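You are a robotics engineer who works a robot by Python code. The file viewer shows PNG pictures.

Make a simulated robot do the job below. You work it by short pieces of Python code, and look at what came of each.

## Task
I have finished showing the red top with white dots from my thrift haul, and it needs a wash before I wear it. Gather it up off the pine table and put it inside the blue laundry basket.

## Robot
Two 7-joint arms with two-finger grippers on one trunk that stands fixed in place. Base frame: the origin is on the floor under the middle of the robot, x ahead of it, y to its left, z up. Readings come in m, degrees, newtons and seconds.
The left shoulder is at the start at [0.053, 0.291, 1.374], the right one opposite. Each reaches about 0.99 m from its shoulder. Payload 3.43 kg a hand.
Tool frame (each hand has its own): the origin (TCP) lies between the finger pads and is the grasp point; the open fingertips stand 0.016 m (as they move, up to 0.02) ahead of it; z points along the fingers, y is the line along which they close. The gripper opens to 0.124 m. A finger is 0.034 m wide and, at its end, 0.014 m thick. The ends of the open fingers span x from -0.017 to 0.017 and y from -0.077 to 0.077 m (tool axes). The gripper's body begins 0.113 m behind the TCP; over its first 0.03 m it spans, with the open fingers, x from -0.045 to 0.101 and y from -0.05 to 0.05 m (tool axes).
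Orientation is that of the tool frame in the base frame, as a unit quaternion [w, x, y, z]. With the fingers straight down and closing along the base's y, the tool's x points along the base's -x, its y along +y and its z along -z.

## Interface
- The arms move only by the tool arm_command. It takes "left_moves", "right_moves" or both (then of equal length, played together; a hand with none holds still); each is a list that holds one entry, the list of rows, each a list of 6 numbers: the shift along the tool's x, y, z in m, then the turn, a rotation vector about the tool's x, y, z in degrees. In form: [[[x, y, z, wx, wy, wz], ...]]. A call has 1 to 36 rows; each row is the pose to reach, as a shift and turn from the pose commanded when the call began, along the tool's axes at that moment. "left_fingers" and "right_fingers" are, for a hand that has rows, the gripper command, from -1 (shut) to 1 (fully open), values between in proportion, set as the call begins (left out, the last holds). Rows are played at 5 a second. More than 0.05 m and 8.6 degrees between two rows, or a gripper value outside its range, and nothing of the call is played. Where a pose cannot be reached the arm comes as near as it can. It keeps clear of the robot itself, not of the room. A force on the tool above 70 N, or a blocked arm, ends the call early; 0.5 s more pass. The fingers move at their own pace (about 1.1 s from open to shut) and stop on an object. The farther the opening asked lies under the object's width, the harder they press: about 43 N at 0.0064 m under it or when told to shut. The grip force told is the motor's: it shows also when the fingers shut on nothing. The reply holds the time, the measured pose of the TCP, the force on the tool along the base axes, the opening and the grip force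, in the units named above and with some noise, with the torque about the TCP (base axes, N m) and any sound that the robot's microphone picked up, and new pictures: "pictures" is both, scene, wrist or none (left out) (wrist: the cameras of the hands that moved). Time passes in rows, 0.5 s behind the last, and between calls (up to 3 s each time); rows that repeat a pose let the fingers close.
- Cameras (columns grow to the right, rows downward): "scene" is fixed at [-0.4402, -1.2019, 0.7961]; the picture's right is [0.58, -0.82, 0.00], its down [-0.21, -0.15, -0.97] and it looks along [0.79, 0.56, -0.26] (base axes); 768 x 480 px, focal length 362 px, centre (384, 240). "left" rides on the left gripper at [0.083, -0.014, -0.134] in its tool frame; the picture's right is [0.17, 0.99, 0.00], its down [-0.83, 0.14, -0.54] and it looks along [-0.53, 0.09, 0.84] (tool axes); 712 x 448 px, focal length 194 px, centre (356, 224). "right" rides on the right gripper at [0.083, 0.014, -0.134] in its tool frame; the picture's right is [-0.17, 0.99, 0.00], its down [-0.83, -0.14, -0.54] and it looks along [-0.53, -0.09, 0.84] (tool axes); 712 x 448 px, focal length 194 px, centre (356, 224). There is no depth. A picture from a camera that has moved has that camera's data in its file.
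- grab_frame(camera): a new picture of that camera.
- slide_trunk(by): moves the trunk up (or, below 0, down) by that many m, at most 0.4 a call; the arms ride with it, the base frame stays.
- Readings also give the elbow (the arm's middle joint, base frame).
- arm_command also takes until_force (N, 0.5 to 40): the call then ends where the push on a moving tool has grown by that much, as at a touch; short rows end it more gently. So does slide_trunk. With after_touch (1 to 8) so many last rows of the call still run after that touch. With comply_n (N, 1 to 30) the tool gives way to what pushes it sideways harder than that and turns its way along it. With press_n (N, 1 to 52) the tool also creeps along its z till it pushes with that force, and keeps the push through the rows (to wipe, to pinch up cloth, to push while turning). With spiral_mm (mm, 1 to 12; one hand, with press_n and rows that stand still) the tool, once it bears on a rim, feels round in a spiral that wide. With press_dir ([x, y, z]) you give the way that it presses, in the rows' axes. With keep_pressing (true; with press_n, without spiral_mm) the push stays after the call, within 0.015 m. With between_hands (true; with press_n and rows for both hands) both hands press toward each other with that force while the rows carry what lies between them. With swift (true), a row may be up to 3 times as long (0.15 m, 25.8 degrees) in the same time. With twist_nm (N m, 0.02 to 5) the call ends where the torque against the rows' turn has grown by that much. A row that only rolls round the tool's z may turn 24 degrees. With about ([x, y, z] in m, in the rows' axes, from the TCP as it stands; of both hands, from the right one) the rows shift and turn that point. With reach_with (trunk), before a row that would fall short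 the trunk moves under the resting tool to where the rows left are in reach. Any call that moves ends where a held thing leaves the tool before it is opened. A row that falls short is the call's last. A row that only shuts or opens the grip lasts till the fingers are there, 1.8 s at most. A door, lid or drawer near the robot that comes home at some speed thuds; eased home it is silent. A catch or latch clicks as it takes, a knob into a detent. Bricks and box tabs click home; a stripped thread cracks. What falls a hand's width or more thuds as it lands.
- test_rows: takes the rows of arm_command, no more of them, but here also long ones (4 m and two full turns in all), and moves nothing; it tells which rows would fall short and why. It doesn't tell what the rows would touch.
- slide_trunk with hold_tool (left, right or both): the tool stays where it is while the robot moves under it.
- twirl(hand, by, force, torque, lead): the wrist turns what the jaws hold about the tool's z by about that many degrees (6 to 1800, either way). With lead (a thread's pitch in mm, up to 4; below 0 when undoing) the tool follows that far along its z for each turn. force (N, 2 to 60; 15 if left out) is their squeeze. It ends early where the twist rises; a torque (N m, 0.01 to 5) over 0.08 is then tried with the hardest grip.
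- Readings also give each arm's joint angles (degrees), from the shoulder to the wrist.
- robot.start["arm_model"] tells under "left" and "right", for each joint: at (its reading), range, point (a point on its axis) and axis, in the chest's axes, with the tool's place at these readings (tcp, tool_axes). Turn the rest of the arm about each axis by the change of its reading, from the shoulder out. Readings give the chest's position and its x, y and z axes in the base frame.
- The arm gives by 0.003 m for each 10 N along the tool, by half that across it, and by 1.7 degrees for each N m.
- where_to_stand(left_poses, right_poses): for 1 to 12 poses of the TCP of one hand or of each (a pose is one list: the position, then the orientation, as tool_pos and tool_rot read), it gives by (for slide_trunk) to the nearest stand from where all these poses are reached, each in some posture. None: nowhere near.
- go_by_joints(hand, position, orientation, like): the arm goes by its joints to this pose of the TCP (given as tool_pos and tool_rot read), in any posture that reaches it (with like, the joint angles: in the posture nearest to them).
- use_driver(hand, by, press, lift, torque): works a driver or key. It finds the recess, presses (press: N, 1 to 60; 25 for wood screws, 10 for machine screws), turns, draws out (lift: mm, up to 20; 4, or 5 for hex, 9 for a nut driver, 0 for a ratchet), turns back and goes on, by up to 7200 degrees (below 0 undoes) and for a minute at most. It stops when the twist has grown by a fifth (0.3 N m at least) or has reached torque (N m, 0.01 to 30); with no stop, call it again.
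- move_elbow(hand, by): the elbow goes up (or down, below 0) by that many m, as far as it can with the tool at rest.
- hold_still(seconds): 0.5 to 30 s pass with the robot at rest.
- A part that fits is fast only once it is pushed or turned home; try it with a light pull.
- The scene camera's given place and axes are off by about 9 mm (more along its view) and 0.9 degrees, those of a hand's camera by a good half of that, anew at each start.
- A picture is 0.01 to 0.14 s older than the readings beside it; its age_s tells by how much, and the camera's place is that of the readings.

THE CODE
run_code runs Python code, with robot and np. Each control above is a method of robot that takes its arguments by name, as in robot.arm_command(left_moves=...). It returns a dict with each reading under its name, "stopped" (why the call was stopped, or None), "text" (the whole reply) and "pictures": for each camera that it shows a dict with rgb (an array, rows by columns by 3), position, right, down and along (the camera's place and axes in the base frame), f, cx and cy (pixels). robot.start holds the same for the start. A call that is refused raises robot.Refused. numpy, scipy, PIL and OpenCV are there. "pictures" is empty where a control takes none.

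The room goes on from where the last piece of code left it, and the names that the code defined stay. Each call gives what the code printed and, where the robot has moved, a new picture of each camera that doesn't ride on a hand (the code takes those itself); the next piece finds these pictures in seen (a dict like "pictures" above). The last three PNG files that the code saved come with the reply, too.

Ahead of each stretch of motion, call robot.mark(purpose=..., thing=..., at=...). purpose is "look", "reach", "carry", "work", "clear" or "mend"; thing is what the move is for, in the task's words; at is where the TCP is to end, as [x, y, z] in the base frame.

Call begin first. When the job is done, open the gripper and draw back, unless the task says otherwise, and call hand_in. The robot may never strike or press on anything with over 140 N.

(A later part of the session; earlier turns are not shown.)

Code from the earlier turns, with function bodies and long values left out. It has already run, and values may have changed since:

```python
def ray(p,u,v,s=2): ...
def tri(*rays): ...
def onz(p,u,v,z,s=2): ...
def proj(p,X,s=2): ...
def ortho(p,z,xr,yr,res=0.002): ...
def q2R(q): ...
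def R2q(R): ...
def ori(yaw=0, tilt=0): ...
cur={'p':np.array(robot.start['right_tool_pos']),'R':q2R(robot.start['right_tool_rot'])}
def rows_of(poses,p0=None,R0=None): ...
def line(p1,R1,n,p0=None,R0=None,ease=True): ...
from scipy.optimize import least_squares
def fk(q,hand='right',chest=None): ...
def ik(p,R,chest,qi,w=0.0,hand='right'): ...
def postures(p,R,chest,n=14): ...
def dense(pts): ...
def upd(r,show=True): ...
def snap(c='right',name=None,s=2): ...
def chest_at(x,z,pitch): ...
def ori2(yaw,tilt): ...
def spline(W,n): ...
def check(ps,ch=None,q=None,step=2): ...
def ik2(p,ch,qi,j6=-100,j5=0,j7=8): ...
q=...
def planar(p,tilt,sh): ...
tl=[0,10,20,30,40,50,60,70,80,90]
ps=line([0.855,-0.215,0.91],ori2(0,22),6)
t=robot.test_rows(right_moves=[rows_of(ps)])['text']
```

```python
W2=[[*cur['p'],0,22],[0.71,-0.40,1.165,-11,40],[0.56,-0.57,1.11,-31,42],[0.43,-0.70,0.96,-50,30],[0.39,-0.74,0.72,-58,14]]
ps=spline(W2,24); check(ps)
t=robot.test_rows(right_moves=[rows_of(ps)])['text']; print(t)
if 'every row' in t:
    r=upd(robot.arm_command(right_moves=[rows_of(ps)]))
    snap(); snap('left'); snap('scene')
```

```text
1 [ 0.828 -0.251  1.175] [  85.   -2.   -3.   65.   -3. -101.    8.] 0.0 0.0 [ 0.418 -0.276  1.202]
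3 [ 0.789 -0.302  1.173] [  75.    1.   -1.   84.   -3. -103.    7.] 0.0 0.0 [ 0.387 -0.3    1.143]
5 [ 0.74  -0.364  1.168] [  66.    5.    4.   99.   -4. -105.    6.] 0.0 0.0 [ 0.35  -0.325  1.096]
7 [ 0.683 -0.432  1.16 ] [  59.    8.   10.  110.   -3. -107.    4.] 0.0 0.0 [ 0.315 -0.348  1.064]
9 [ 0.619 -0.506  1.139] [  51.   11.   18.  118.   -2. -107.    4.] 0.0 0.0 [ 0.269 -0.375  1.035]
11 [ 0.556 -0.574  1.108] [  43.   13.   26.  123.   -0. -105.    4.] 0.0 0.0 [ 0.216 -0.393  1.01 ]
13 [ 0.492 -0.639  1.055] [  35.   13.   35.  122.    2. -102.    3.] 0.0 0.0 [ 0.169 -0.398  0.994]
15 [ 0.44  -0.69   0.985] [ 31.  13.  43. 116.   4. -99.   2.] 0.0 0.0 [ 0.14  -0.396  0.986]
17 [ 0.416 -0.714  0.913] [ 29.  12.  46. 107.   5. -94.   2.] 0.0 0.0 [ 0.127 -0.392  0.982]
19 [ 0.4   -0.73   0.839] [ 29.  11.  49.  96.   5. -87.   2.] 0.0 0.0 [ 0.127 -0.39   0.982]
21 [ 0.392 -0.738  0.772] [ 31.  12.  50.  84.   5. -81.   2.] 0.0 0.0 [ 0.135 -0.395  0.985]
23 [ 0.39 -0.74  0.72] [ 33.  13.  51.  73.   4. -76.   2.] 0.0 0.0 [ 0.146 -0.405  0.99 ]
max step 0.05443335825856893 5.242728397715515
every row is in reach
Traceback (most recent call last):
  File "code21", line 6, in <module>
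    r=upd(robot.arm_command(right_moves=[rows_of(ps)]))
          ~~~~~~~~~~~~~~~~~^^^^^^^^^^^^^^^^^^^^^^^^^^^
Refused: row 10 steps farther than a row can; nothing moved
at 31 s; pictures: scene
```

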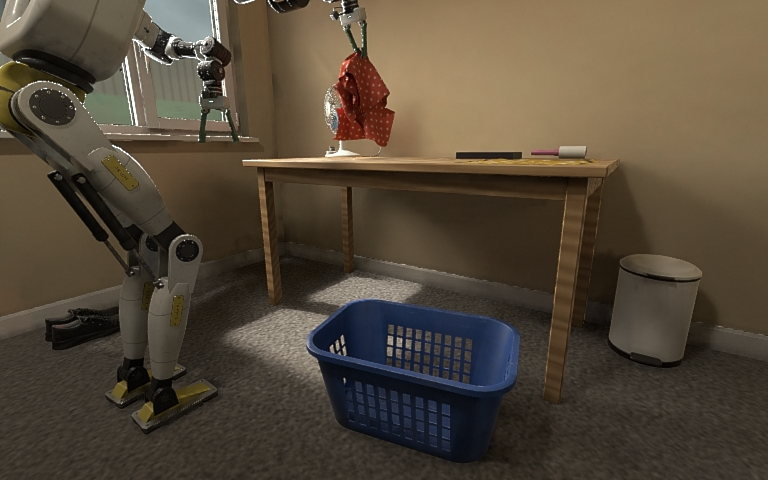

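```python
ps=spline(W2,28)
print(max(np.linalg.norm(a[0]-b[0]) for a,b in zip(ps[:-1],ps[1:])))
r=upd(robot.arm_command(right_moves=[rows_of(ps)]))
snap(); snap('left'); snap('scene')
```

```text
0.046476658506959014
time: 40.0
left_tool_pos: [0.4207, 0.1712, 0.8406]
left_tool_rot: [-0.001, -0.261, 0.965, 0.001]
left_force: [0.0, 0.2, -0.7]
left_wrist_torque: [-0.02, -0.02, -0.06]
left_grip_width: 0.1241
left_gripper_force: 0.0
left_joint angles: [88.6, 27.7, -93.0, 107.5, -82.7, -24.3, -161.1]
left_elbow: [0.3852, 0.4425, 1.2041]
right_tool_pos: [0.3887, -0.7409, 0.7218]
right_tool_rot: [0.107, 0.48, 0.869, -0.061]
right_force: [1.0, -0.4, -0.4]
right_wrist_torque: [0.04, 0.11, -0.06]
right_grip_width: 0.0048
right_gripper_force: 42.4
right_joint angles: [32.8, 13.3, 51.2, 73.2, 5.9, -75.8, -0.4]
right_elbow: [0.1471, -0.405, 0.9891]
right joints allow a turn about the tool's z of: [310.0, -300.0]
trunk travel left (down, up): [-0.502, 0.089]
chest position: [0.0428, -0.001, 1.3569]
chest axes: [[0.9237, 0.0, -0.383], [0.0, 1.0, 0.0], [0.383, 0.0, 0.9237]]
at 41 s; pictures: scene, right.png, left.png, scene.png
```

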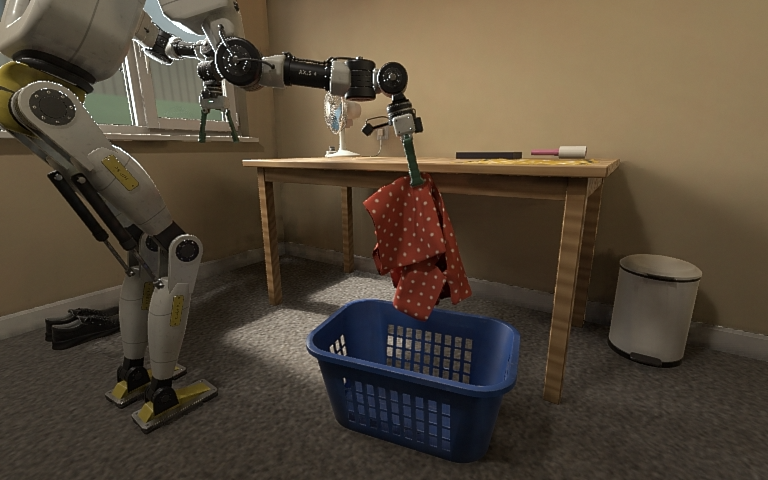

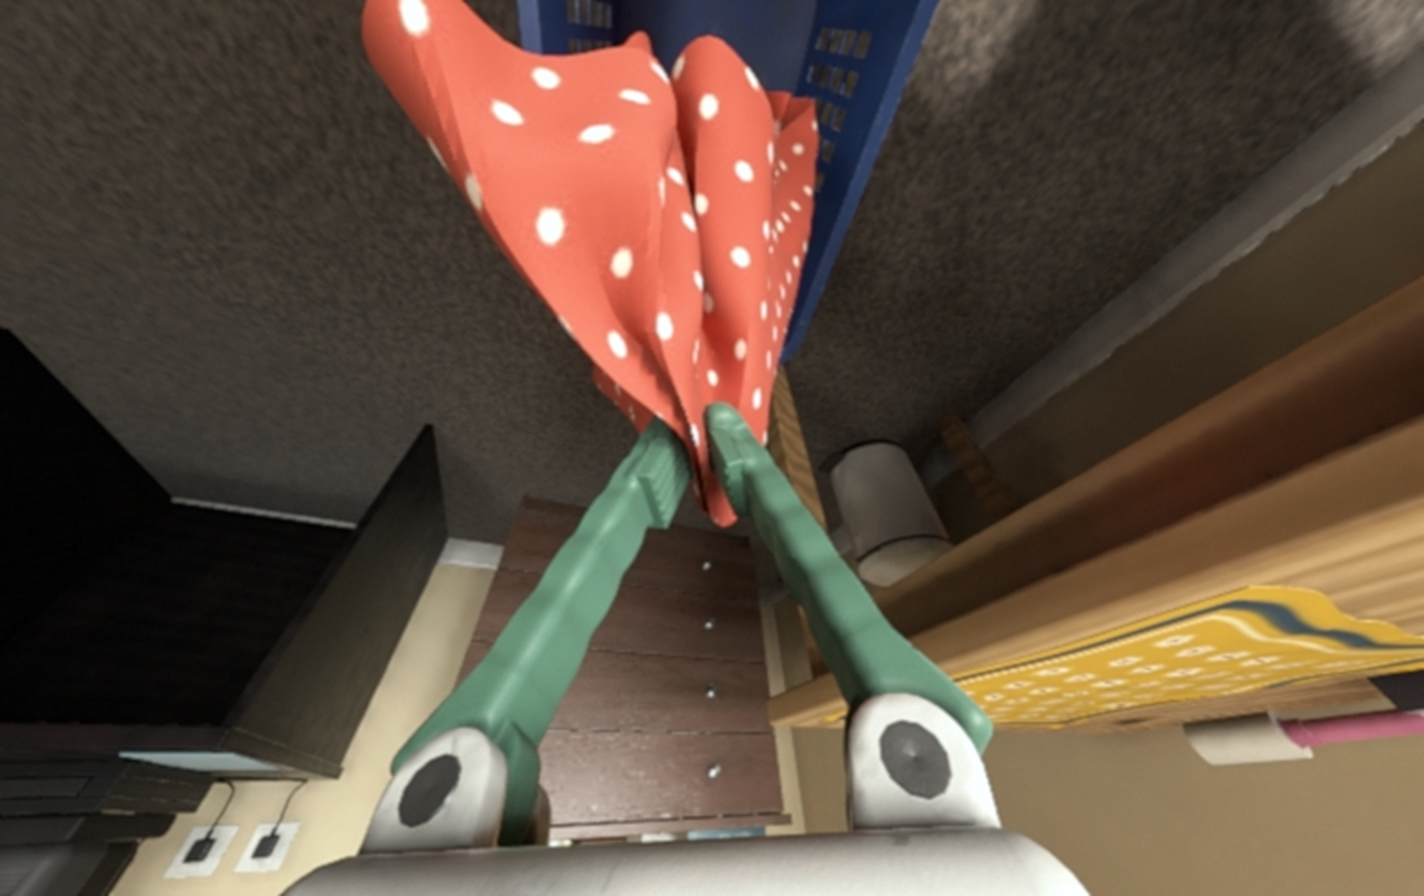

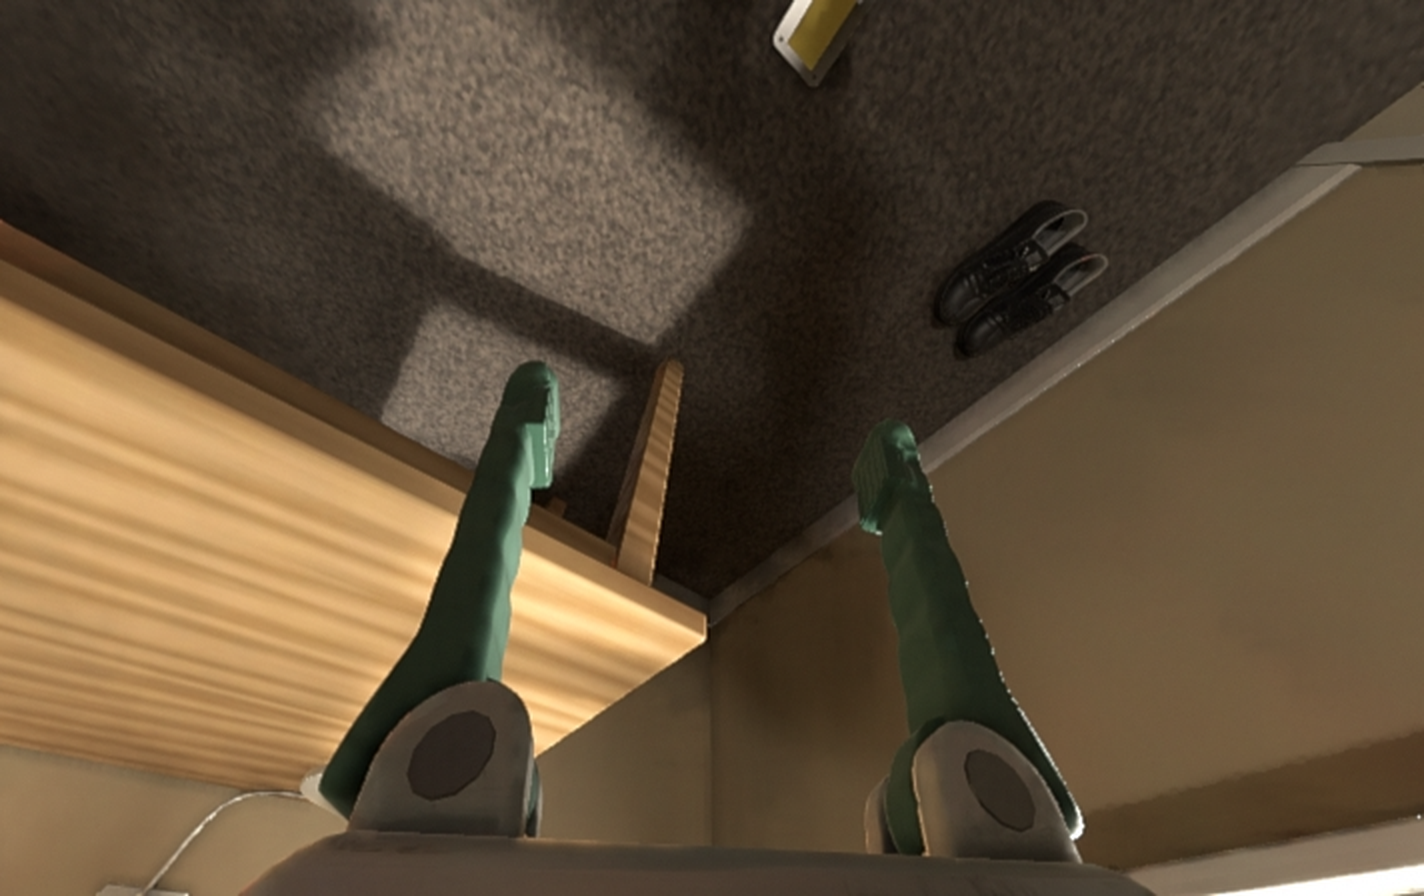

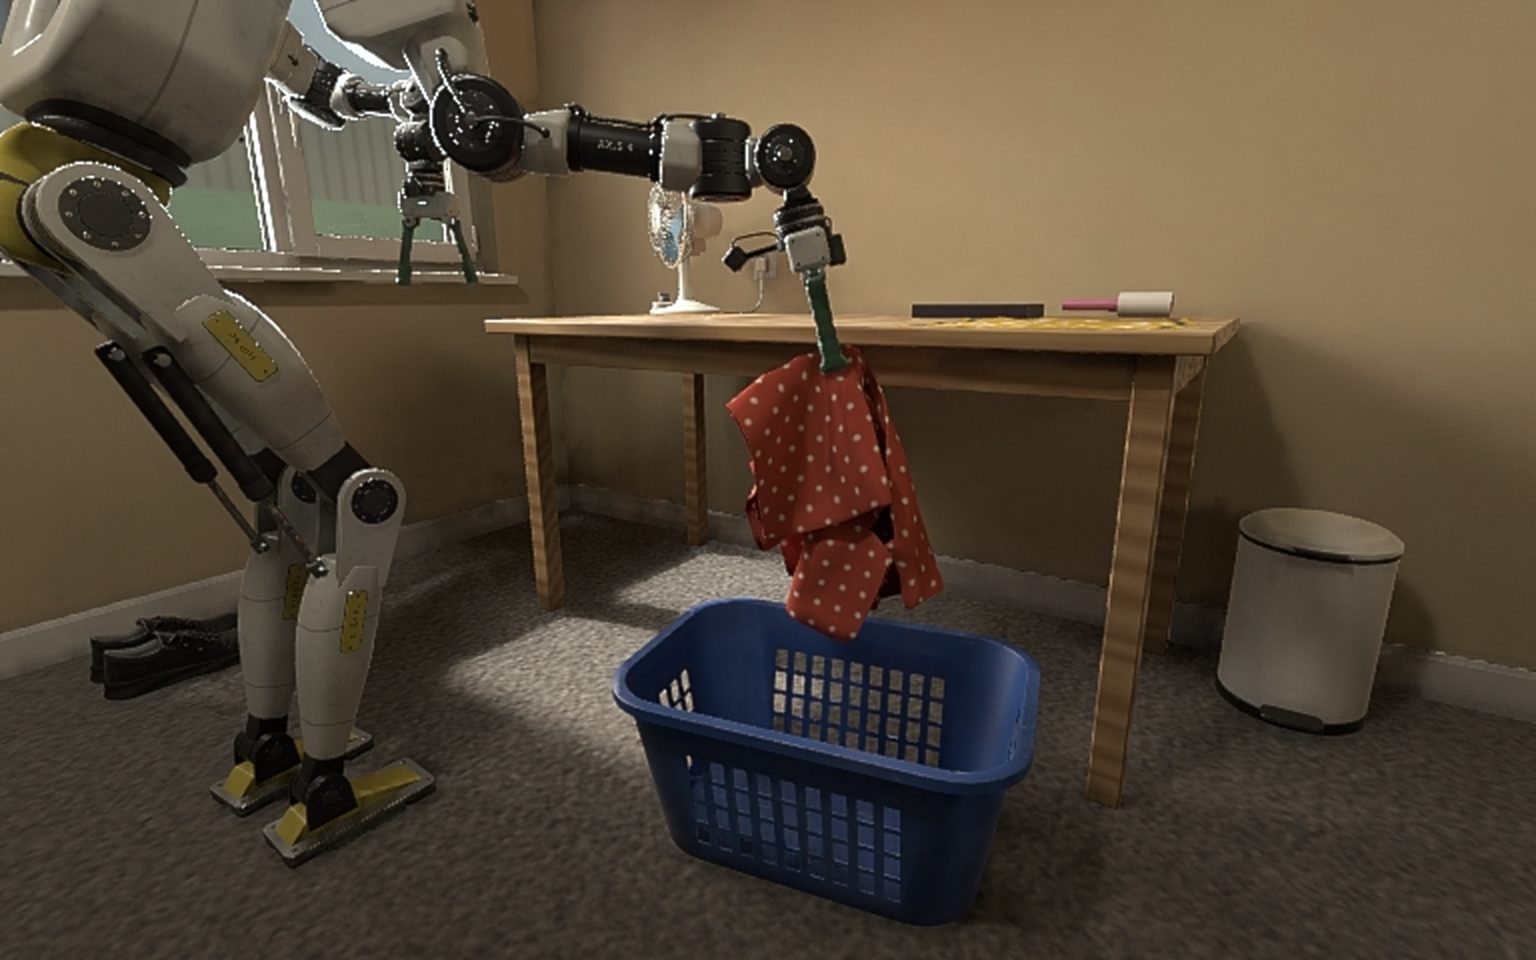

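```python
r=upd(robot.slide_trunk(by=-0.39))
snap(); snap('scene')
```

```text
time: 49.6
left_tool_pos: [0.4205, 0.1713, 0.4507]
left_tool_rot: [0.001, -0.26, 0.966, 0.004]
left_force: [0.9, 0.7, -0.1]
left_wrist_torque: [0.02, -0.01, -0.03]
left_grip_width: 0.1241
left_gripper_force: 0.2
left_joint angles: [113.2, 26.5, -101.8, 124.6, -84.0, -28.2, -141.0]
left_elbow: [0.4868, 0.4371, 0.8099]
right_tool_pos: [0.3877, -0.7395, 0.3324]
right_tool_rot: [0.102, 0.484, 0.867, -0.06]
right_force: [0.1, -0.6, -1.3]
right_wrist_torque: [0.07, -0.1, 0.01]
right_grip_width: 0.0048
right_gripper_force: 42.9
right_joint angles: [49.9, 7.6, 64.0, 85.8, -1.2, -81.2, -4.9]
right_elbow: [0.2005, -0.3694, 0.5764]
trunk travel left (down, up): [-0.112, 0.479]
chest position: [0.1409, -0.0008, 0.9631]
chest axes: [[0.7061, 0.0, -0.7081], [0.0, 1.0, -0.0001], [0.7081, 0.0001, 0.7061]]
at 50 s; pictures: scene, right.png, scene.png
```

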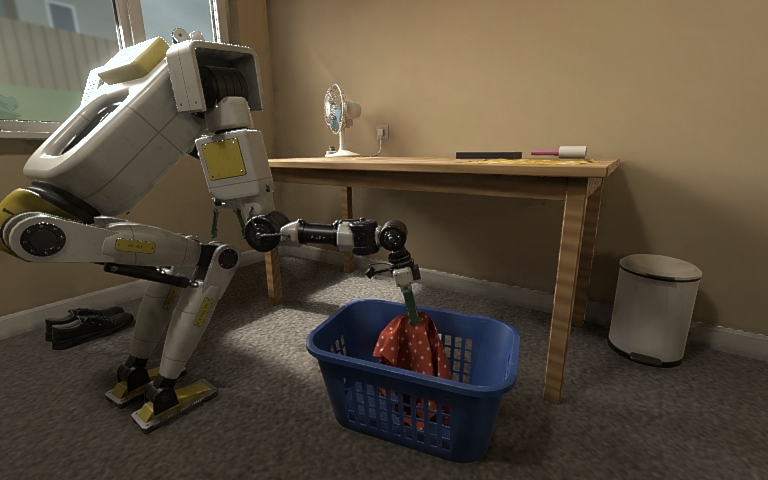

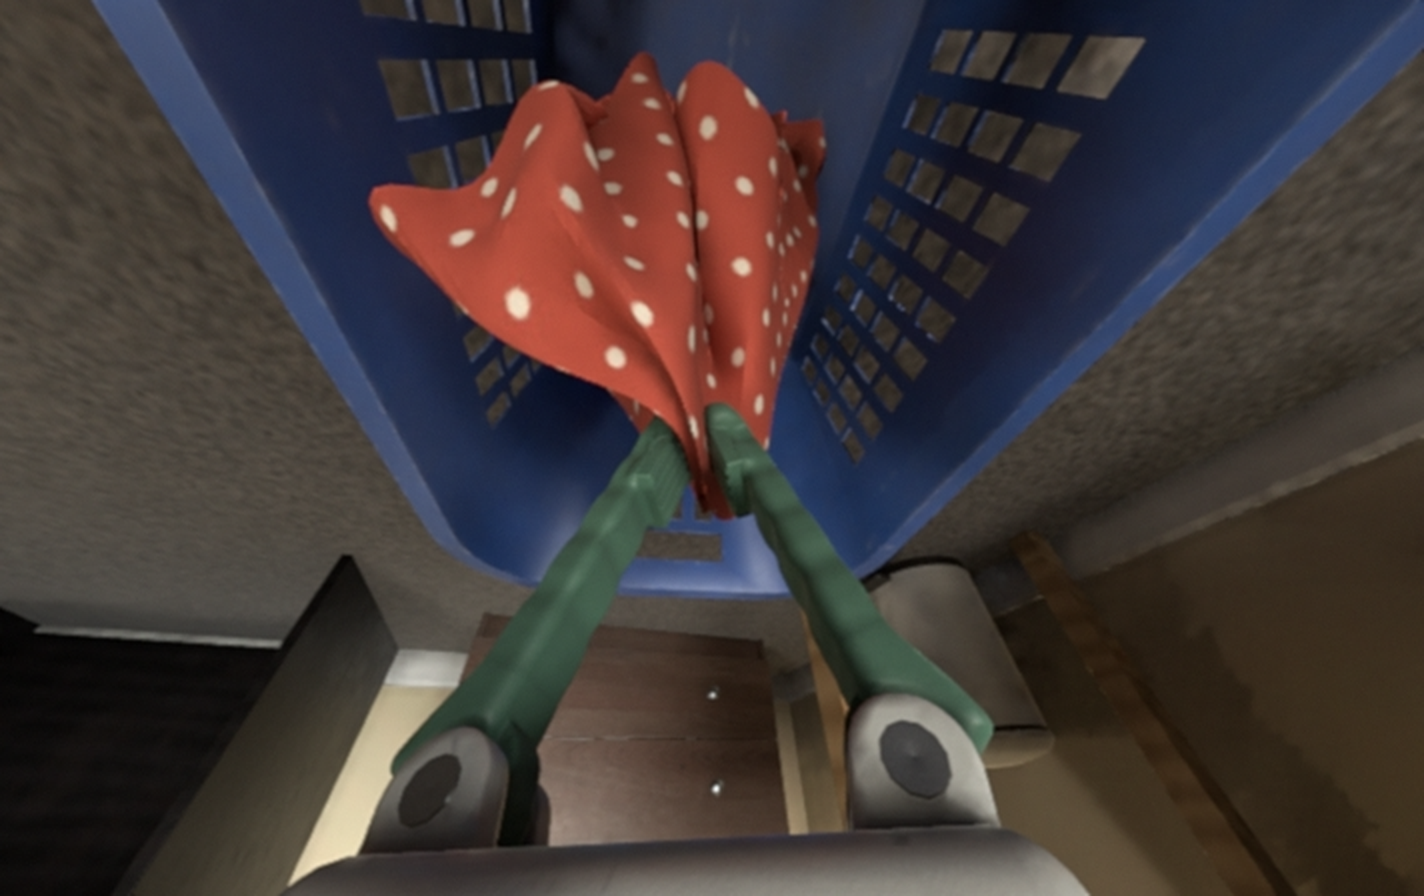

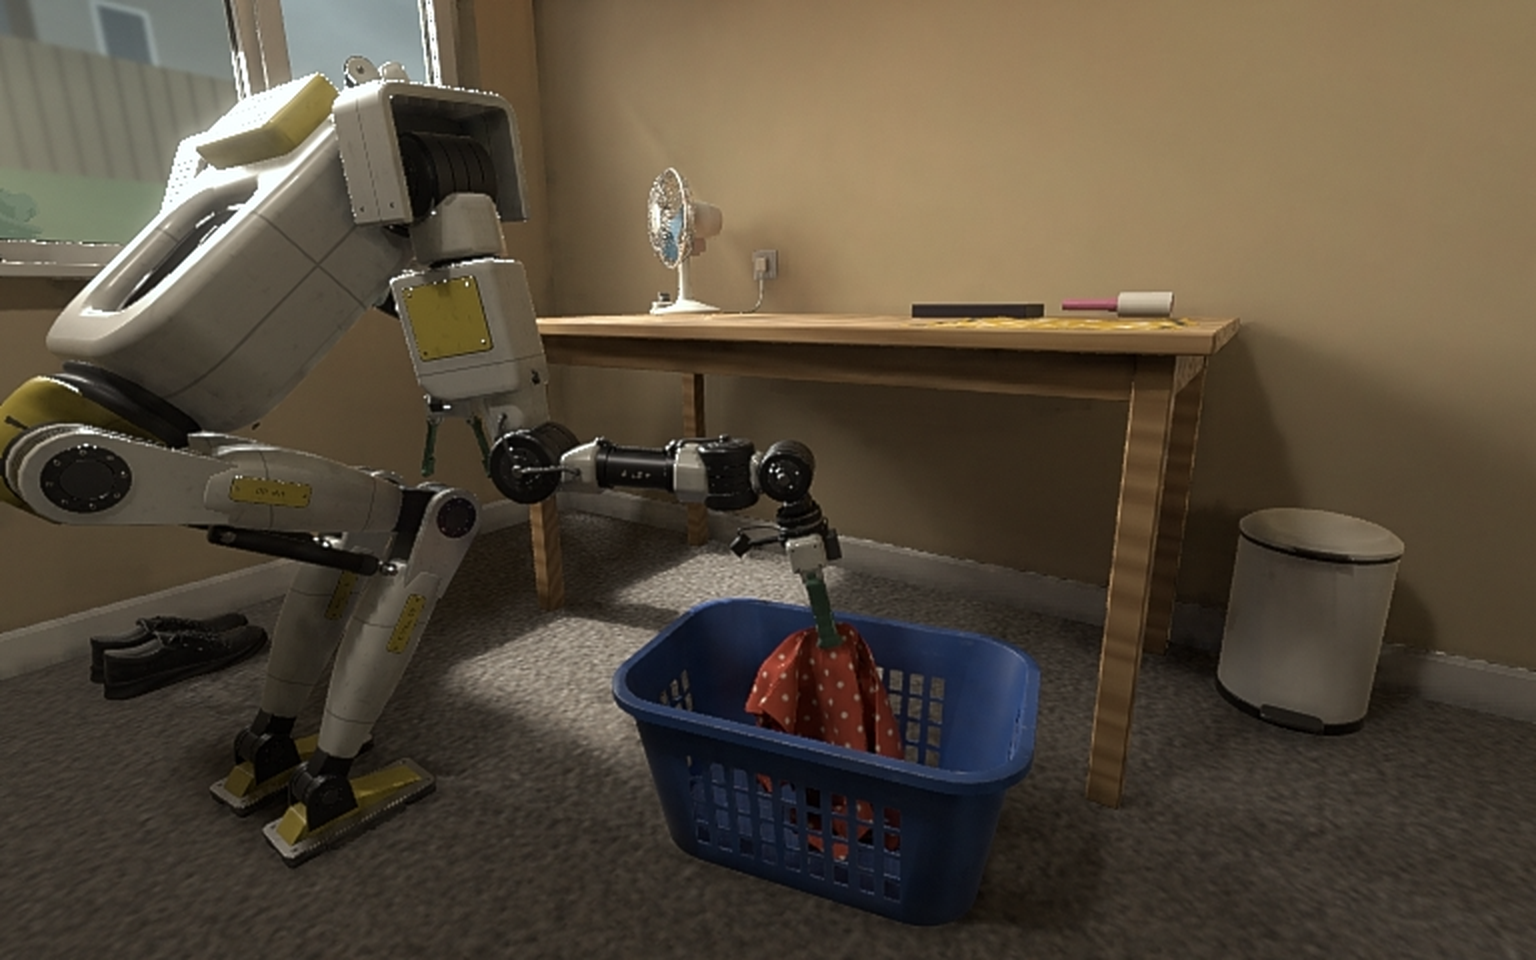

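```python
ps=line([0.388,-0.715,0.14],ori2(-60,17),8); check(ps)
t=robot.test_rows(right_moves=[rows_of(ps)])['text']; print(t)
if 'every row' in t:
    robot.mark(purpose='carry',thing='red top with white dots',at=[0.388,-0.715,0.14])
    r=upd(robot.arm_command(right_moves=[rows_of(ps)]))
    snap(); snap('scene')
```

```text
1 [ 0.388 -0.735  0.293] [ 49.   7.  63.  80.  -1. -74.  -4.] 0.0 0.0 [ 0.198 -0.366  0.573]
3 [ 0.388 -0.727  0.236] [ 50.   7.  63.  71.  -0. -64.  -4.] 0.0 0.0 [ 0.199 -0.367  0.573]
5 [ 0.388 -0.72   0.179] [ 51.   9.  63.  58.   0. -52.  -4.] 0.0 0.0 [ 0.207 -0.378  0.576]
7 [ 0.388 -0.715  0.14 ] [ 53.  12.  63.  46.   0. -42.  -4.] 0.0 0.0 [ 0.218 -0.397  0.583]
max step 0.029926474568200932 0.5838016522871753
every row is in reach
time: 55.4
left_tool_pos: [0.4204, 0.1715, 0.4507]
left_tool_rot: [0.001, -0.26, 0.966, 0.004]
left_force: [-0.1, -1.0, -0.2]
left_wrist_torque: [0.01, -0.02, -0.01]
left_grip_width: 0.1241
left_gripper_force: 0.1
left_joint angles: [113.1, 26.5, -101.7, 124.5, -83.9, -28.2, -141.2]
left_elbow: [0.4868, 0.4371, 0.8099]
right_tool_pos: [0.3901, -0.7177, 0.141]
right_tool_rot: [0.132, 0.49, 0.859, -0.071]
right_force: [-0.5, 2.5, 0.5]
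right_wrist_torque: [-0.09, 0.0, -0.04]
right_grip_width: 0.0045
right_gripper_force: 42.9
right_joint angles: [52.2, 12.8, 61.8, 44.3, -1.4, -41.6, -2.0]
right_elbow: [0.216, -0.4046, 0.587]
right joints allow a turn about the tool's z of: [280.0, -360.0]
trunk travel left (down, up): [-0.112, 0.479]
chest position: [0.1407, -0.0006, 0.9635]
chest axes: [[0.7064, -0.0002, -0.7078], [0.0, 1.0, -0.0003], [0.7078, 0.0002, 0.7064]]
at 56 s; pictures: scene, right.png, scene.png
```

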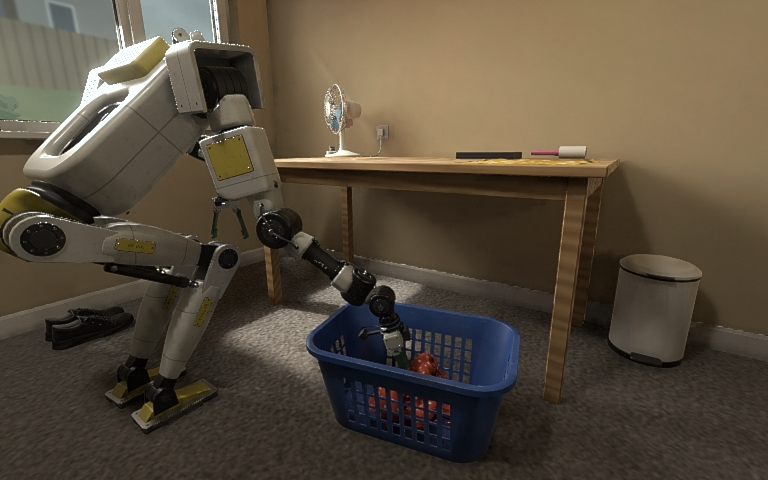

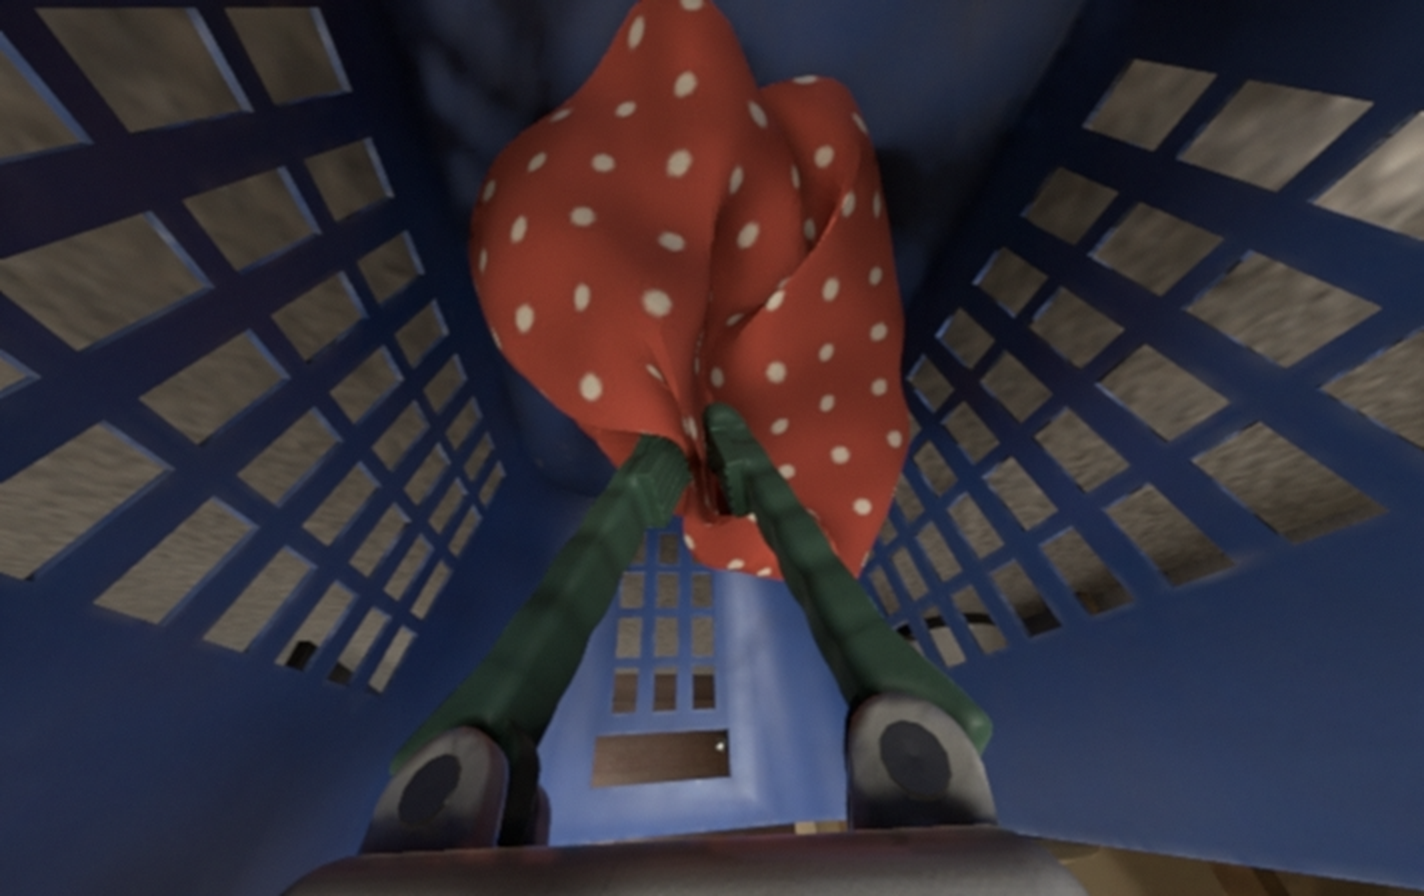

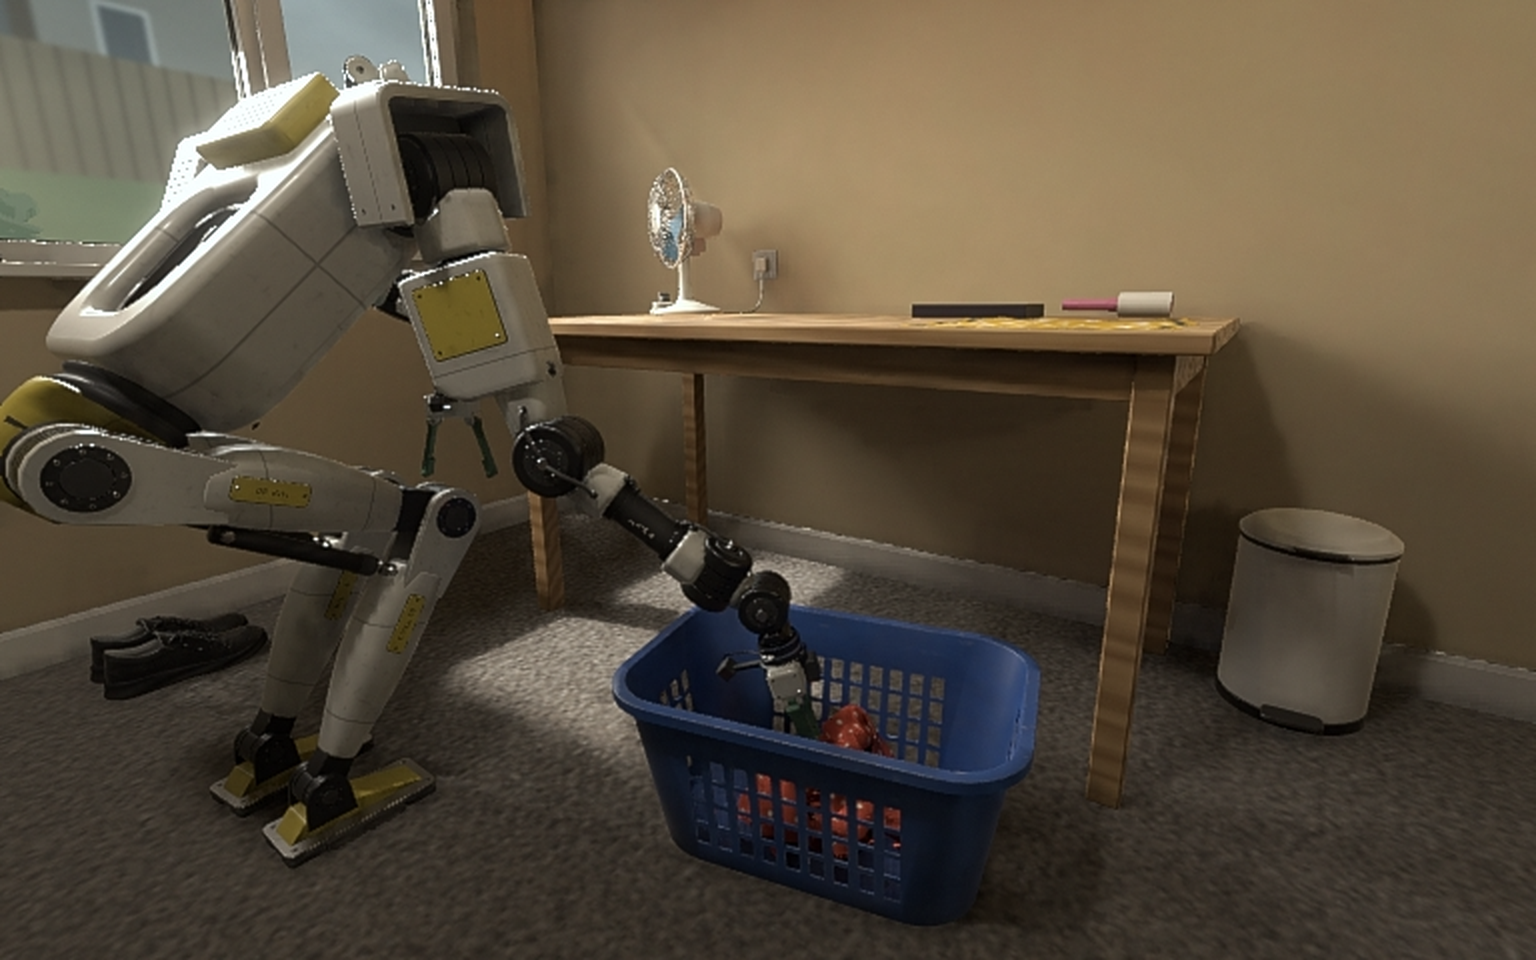

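```python
E=[0.37,-0.70,0.48]
ps=[(cur['p'],cur['R'])]*4+line(E,ori2(-60,20),11); check(ps)
t=robot.test_rows(right_moves=[rows_of(ps)])['text']; print(t)
if 'every row' in t:
    robot.mark(purpose='clear',thing='red top with white dots',at=E)
    r=upd(robot.arm_command(right_moves=[rows_of(ps)],right_fingers=0.4))
    snap(); snap('scene')
```

```text
1 [ 0.39  -0.718  0.141] [ 52.  12.  62.  45.  -1. -42.  -2.] 0.0 0.0 [ 0.215 -0.402  0.584]
3 [ 0.39  -0.718  0.141] [ 52.  12.  62.  45.  -1. -42.  -2.] 0.0 0.0 [ 0.215 -0.402  0.584]
5 [ 0.387 -0.715  0.187] [ 49.   7.  62.  61.  -2. -52.  -2.] 0.0 0.0 [ 0.197 -0.368  0.573]
7 [ 0.383 -0.712  0.254] [ 47.   3.  63.  79.  -2. -64.  -1.] 0.0 0.0 [ 0.182 -0.339  0.567]
9 [ 0.379 -0.708  0.33 ] [ 46.   0.  64.  94.  -3. -76.  -1.] 0.0 0.0 [ 0.176 -0.322  0.565]
11 [ 0.375 -0.704  0.403] [ 47.  -0.  64. 106.  -3. -87.  -2.] 0.0 0.0 [ 0.179 -0.32   0.565]
13 [ 0.371 -0.701  0.461] [ 48.   1.  65. 114.  -3. -96.  -2.] 0.0 0.0 [ 0.187 -0.327  0.566]
14 [ 0.37 -0.7   0.48] [ 48.   2.  65. 116.  -3. -99.  -2.] 0.0 0.0 [ 0.19  -0.331  0.567]
max step 0.038578891171008045 0.32671237681384085
every row is in reach
time: 64.3
left_tool_pos: [0.4205, 0.1713, 0.4506]
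left_tool_rot: [0.0, -0.26, 0.966, 0.004]
left_force: [0.3, -0.5, 0.8]
left_wrist_torque: [-0.02, 0.01, -0.01]
left_grip_width: 0.1241
left_gripper_force: 0.1
left_joint angles: [113.1, 26.5, -101.7, 124.5, -83.9, -28.2, -141.2]
left_elbow: [0.4868, 0.4371, 0.8099]
right_tool_pos: [0.3682, -0.6978, 0.4778]
right_tool_rot: [0.149, 0.495, 0.851, -0.091]
right_force: [0.6, -0.2, 0.8]
right_wrist_torque: [-0.01, -0.01, 0.01]
right_grip_width: 0.0866
right_gripper_force: 0.1
right_joint angles: [60.6, -0.5, 82.6, 114.9, -46.4, -100.6, 20.2]
right_elbow: [0.2601, -0.3173, 0.579]
right joints allow a turn about the tool's z of: [110.0, -200.0]
trunk travel left (down, up): [-0.112, 0.479]
chest position: [0.141, -0.0009, 0.9635]
chest axes: [[0.7062, 0.0, -0.708], [0.0, 1.0, 0.0], [0.708, 0.0, 0.7062]]
at 64 s; pictures: scene, right.png, scene.png
```

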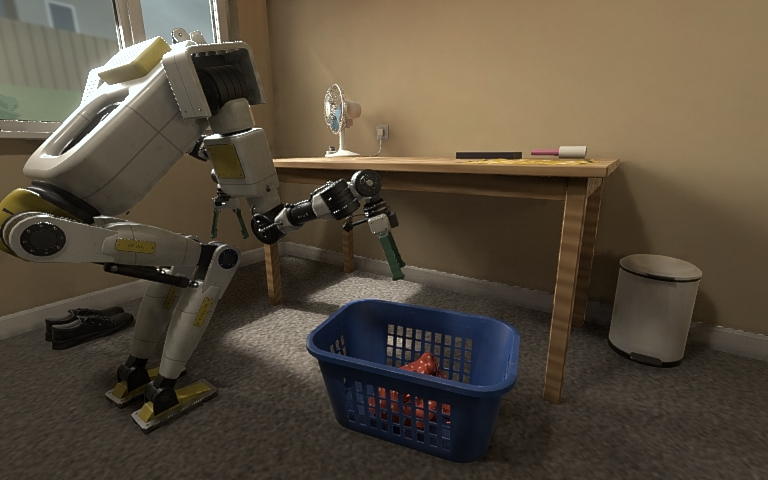

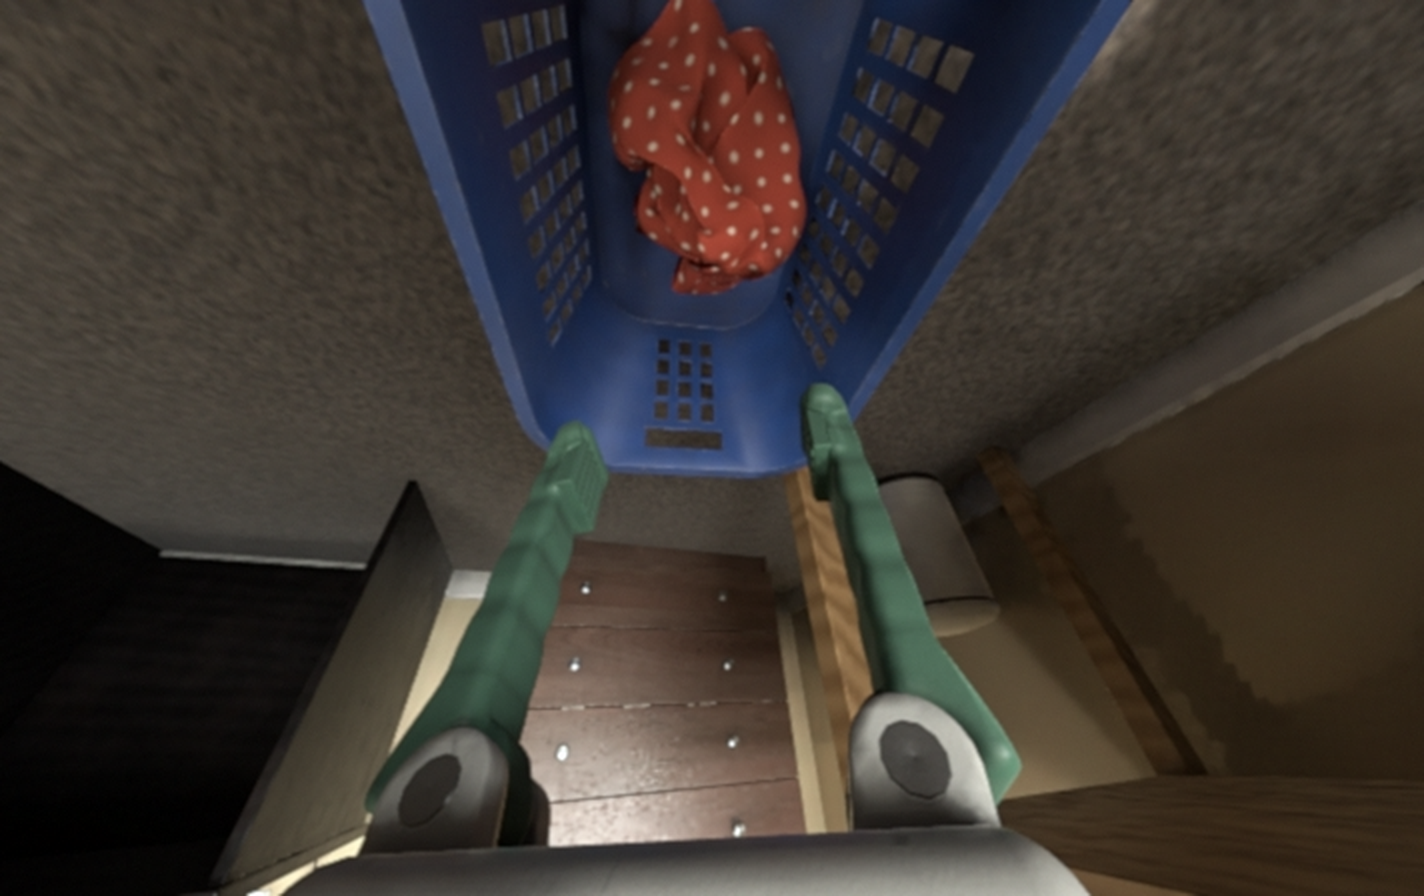

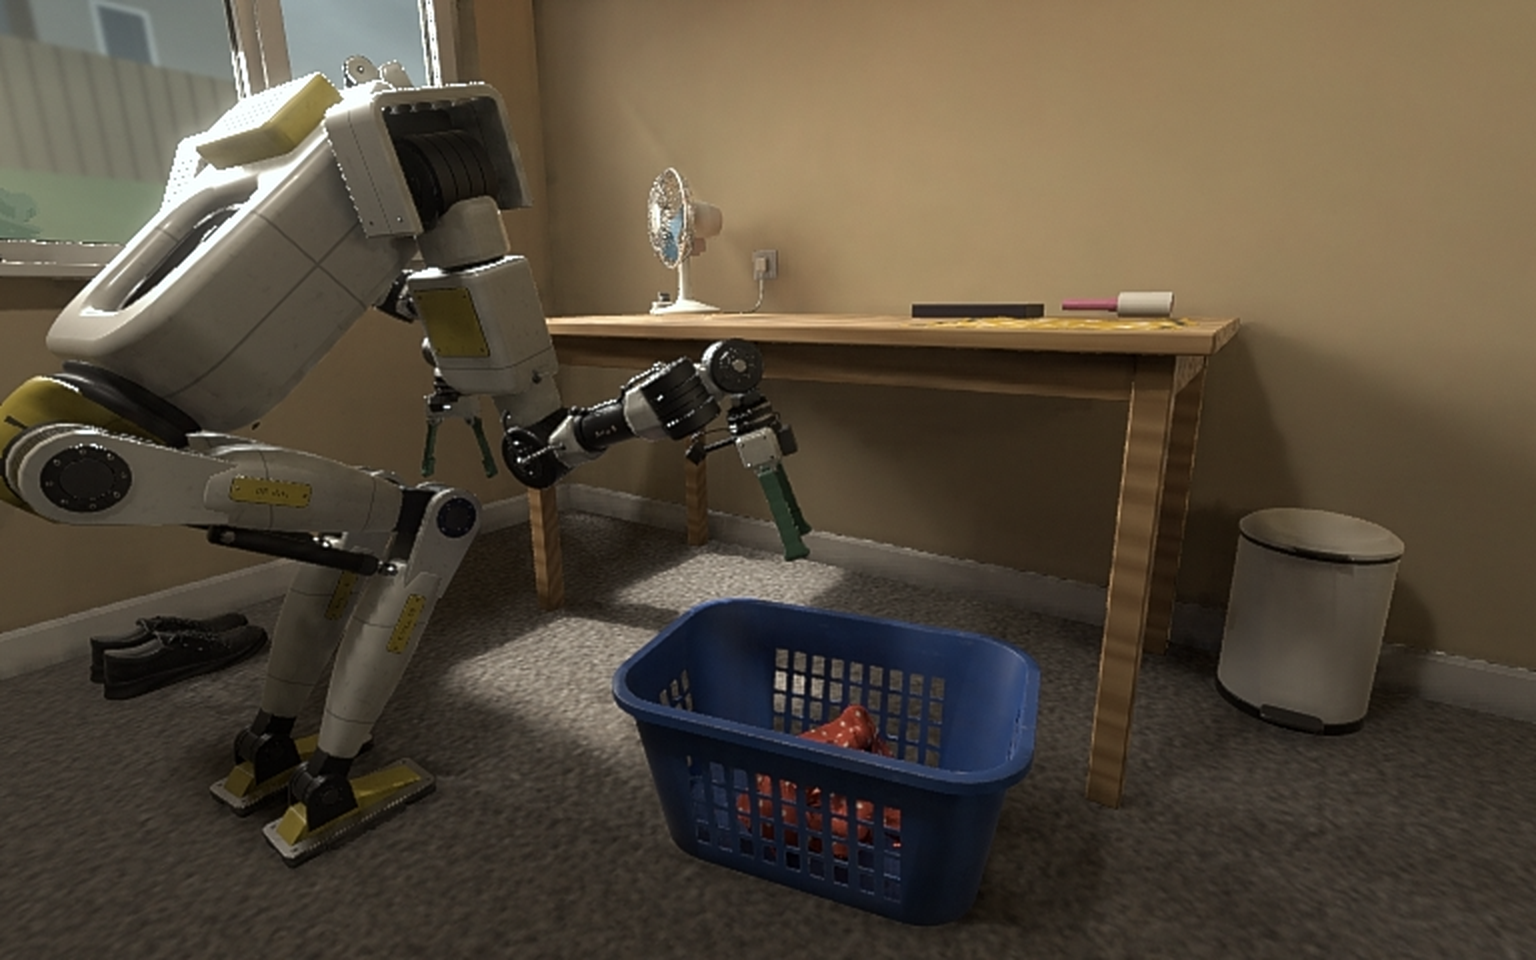

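Request:
hand_in()

```text
Handed in.
```

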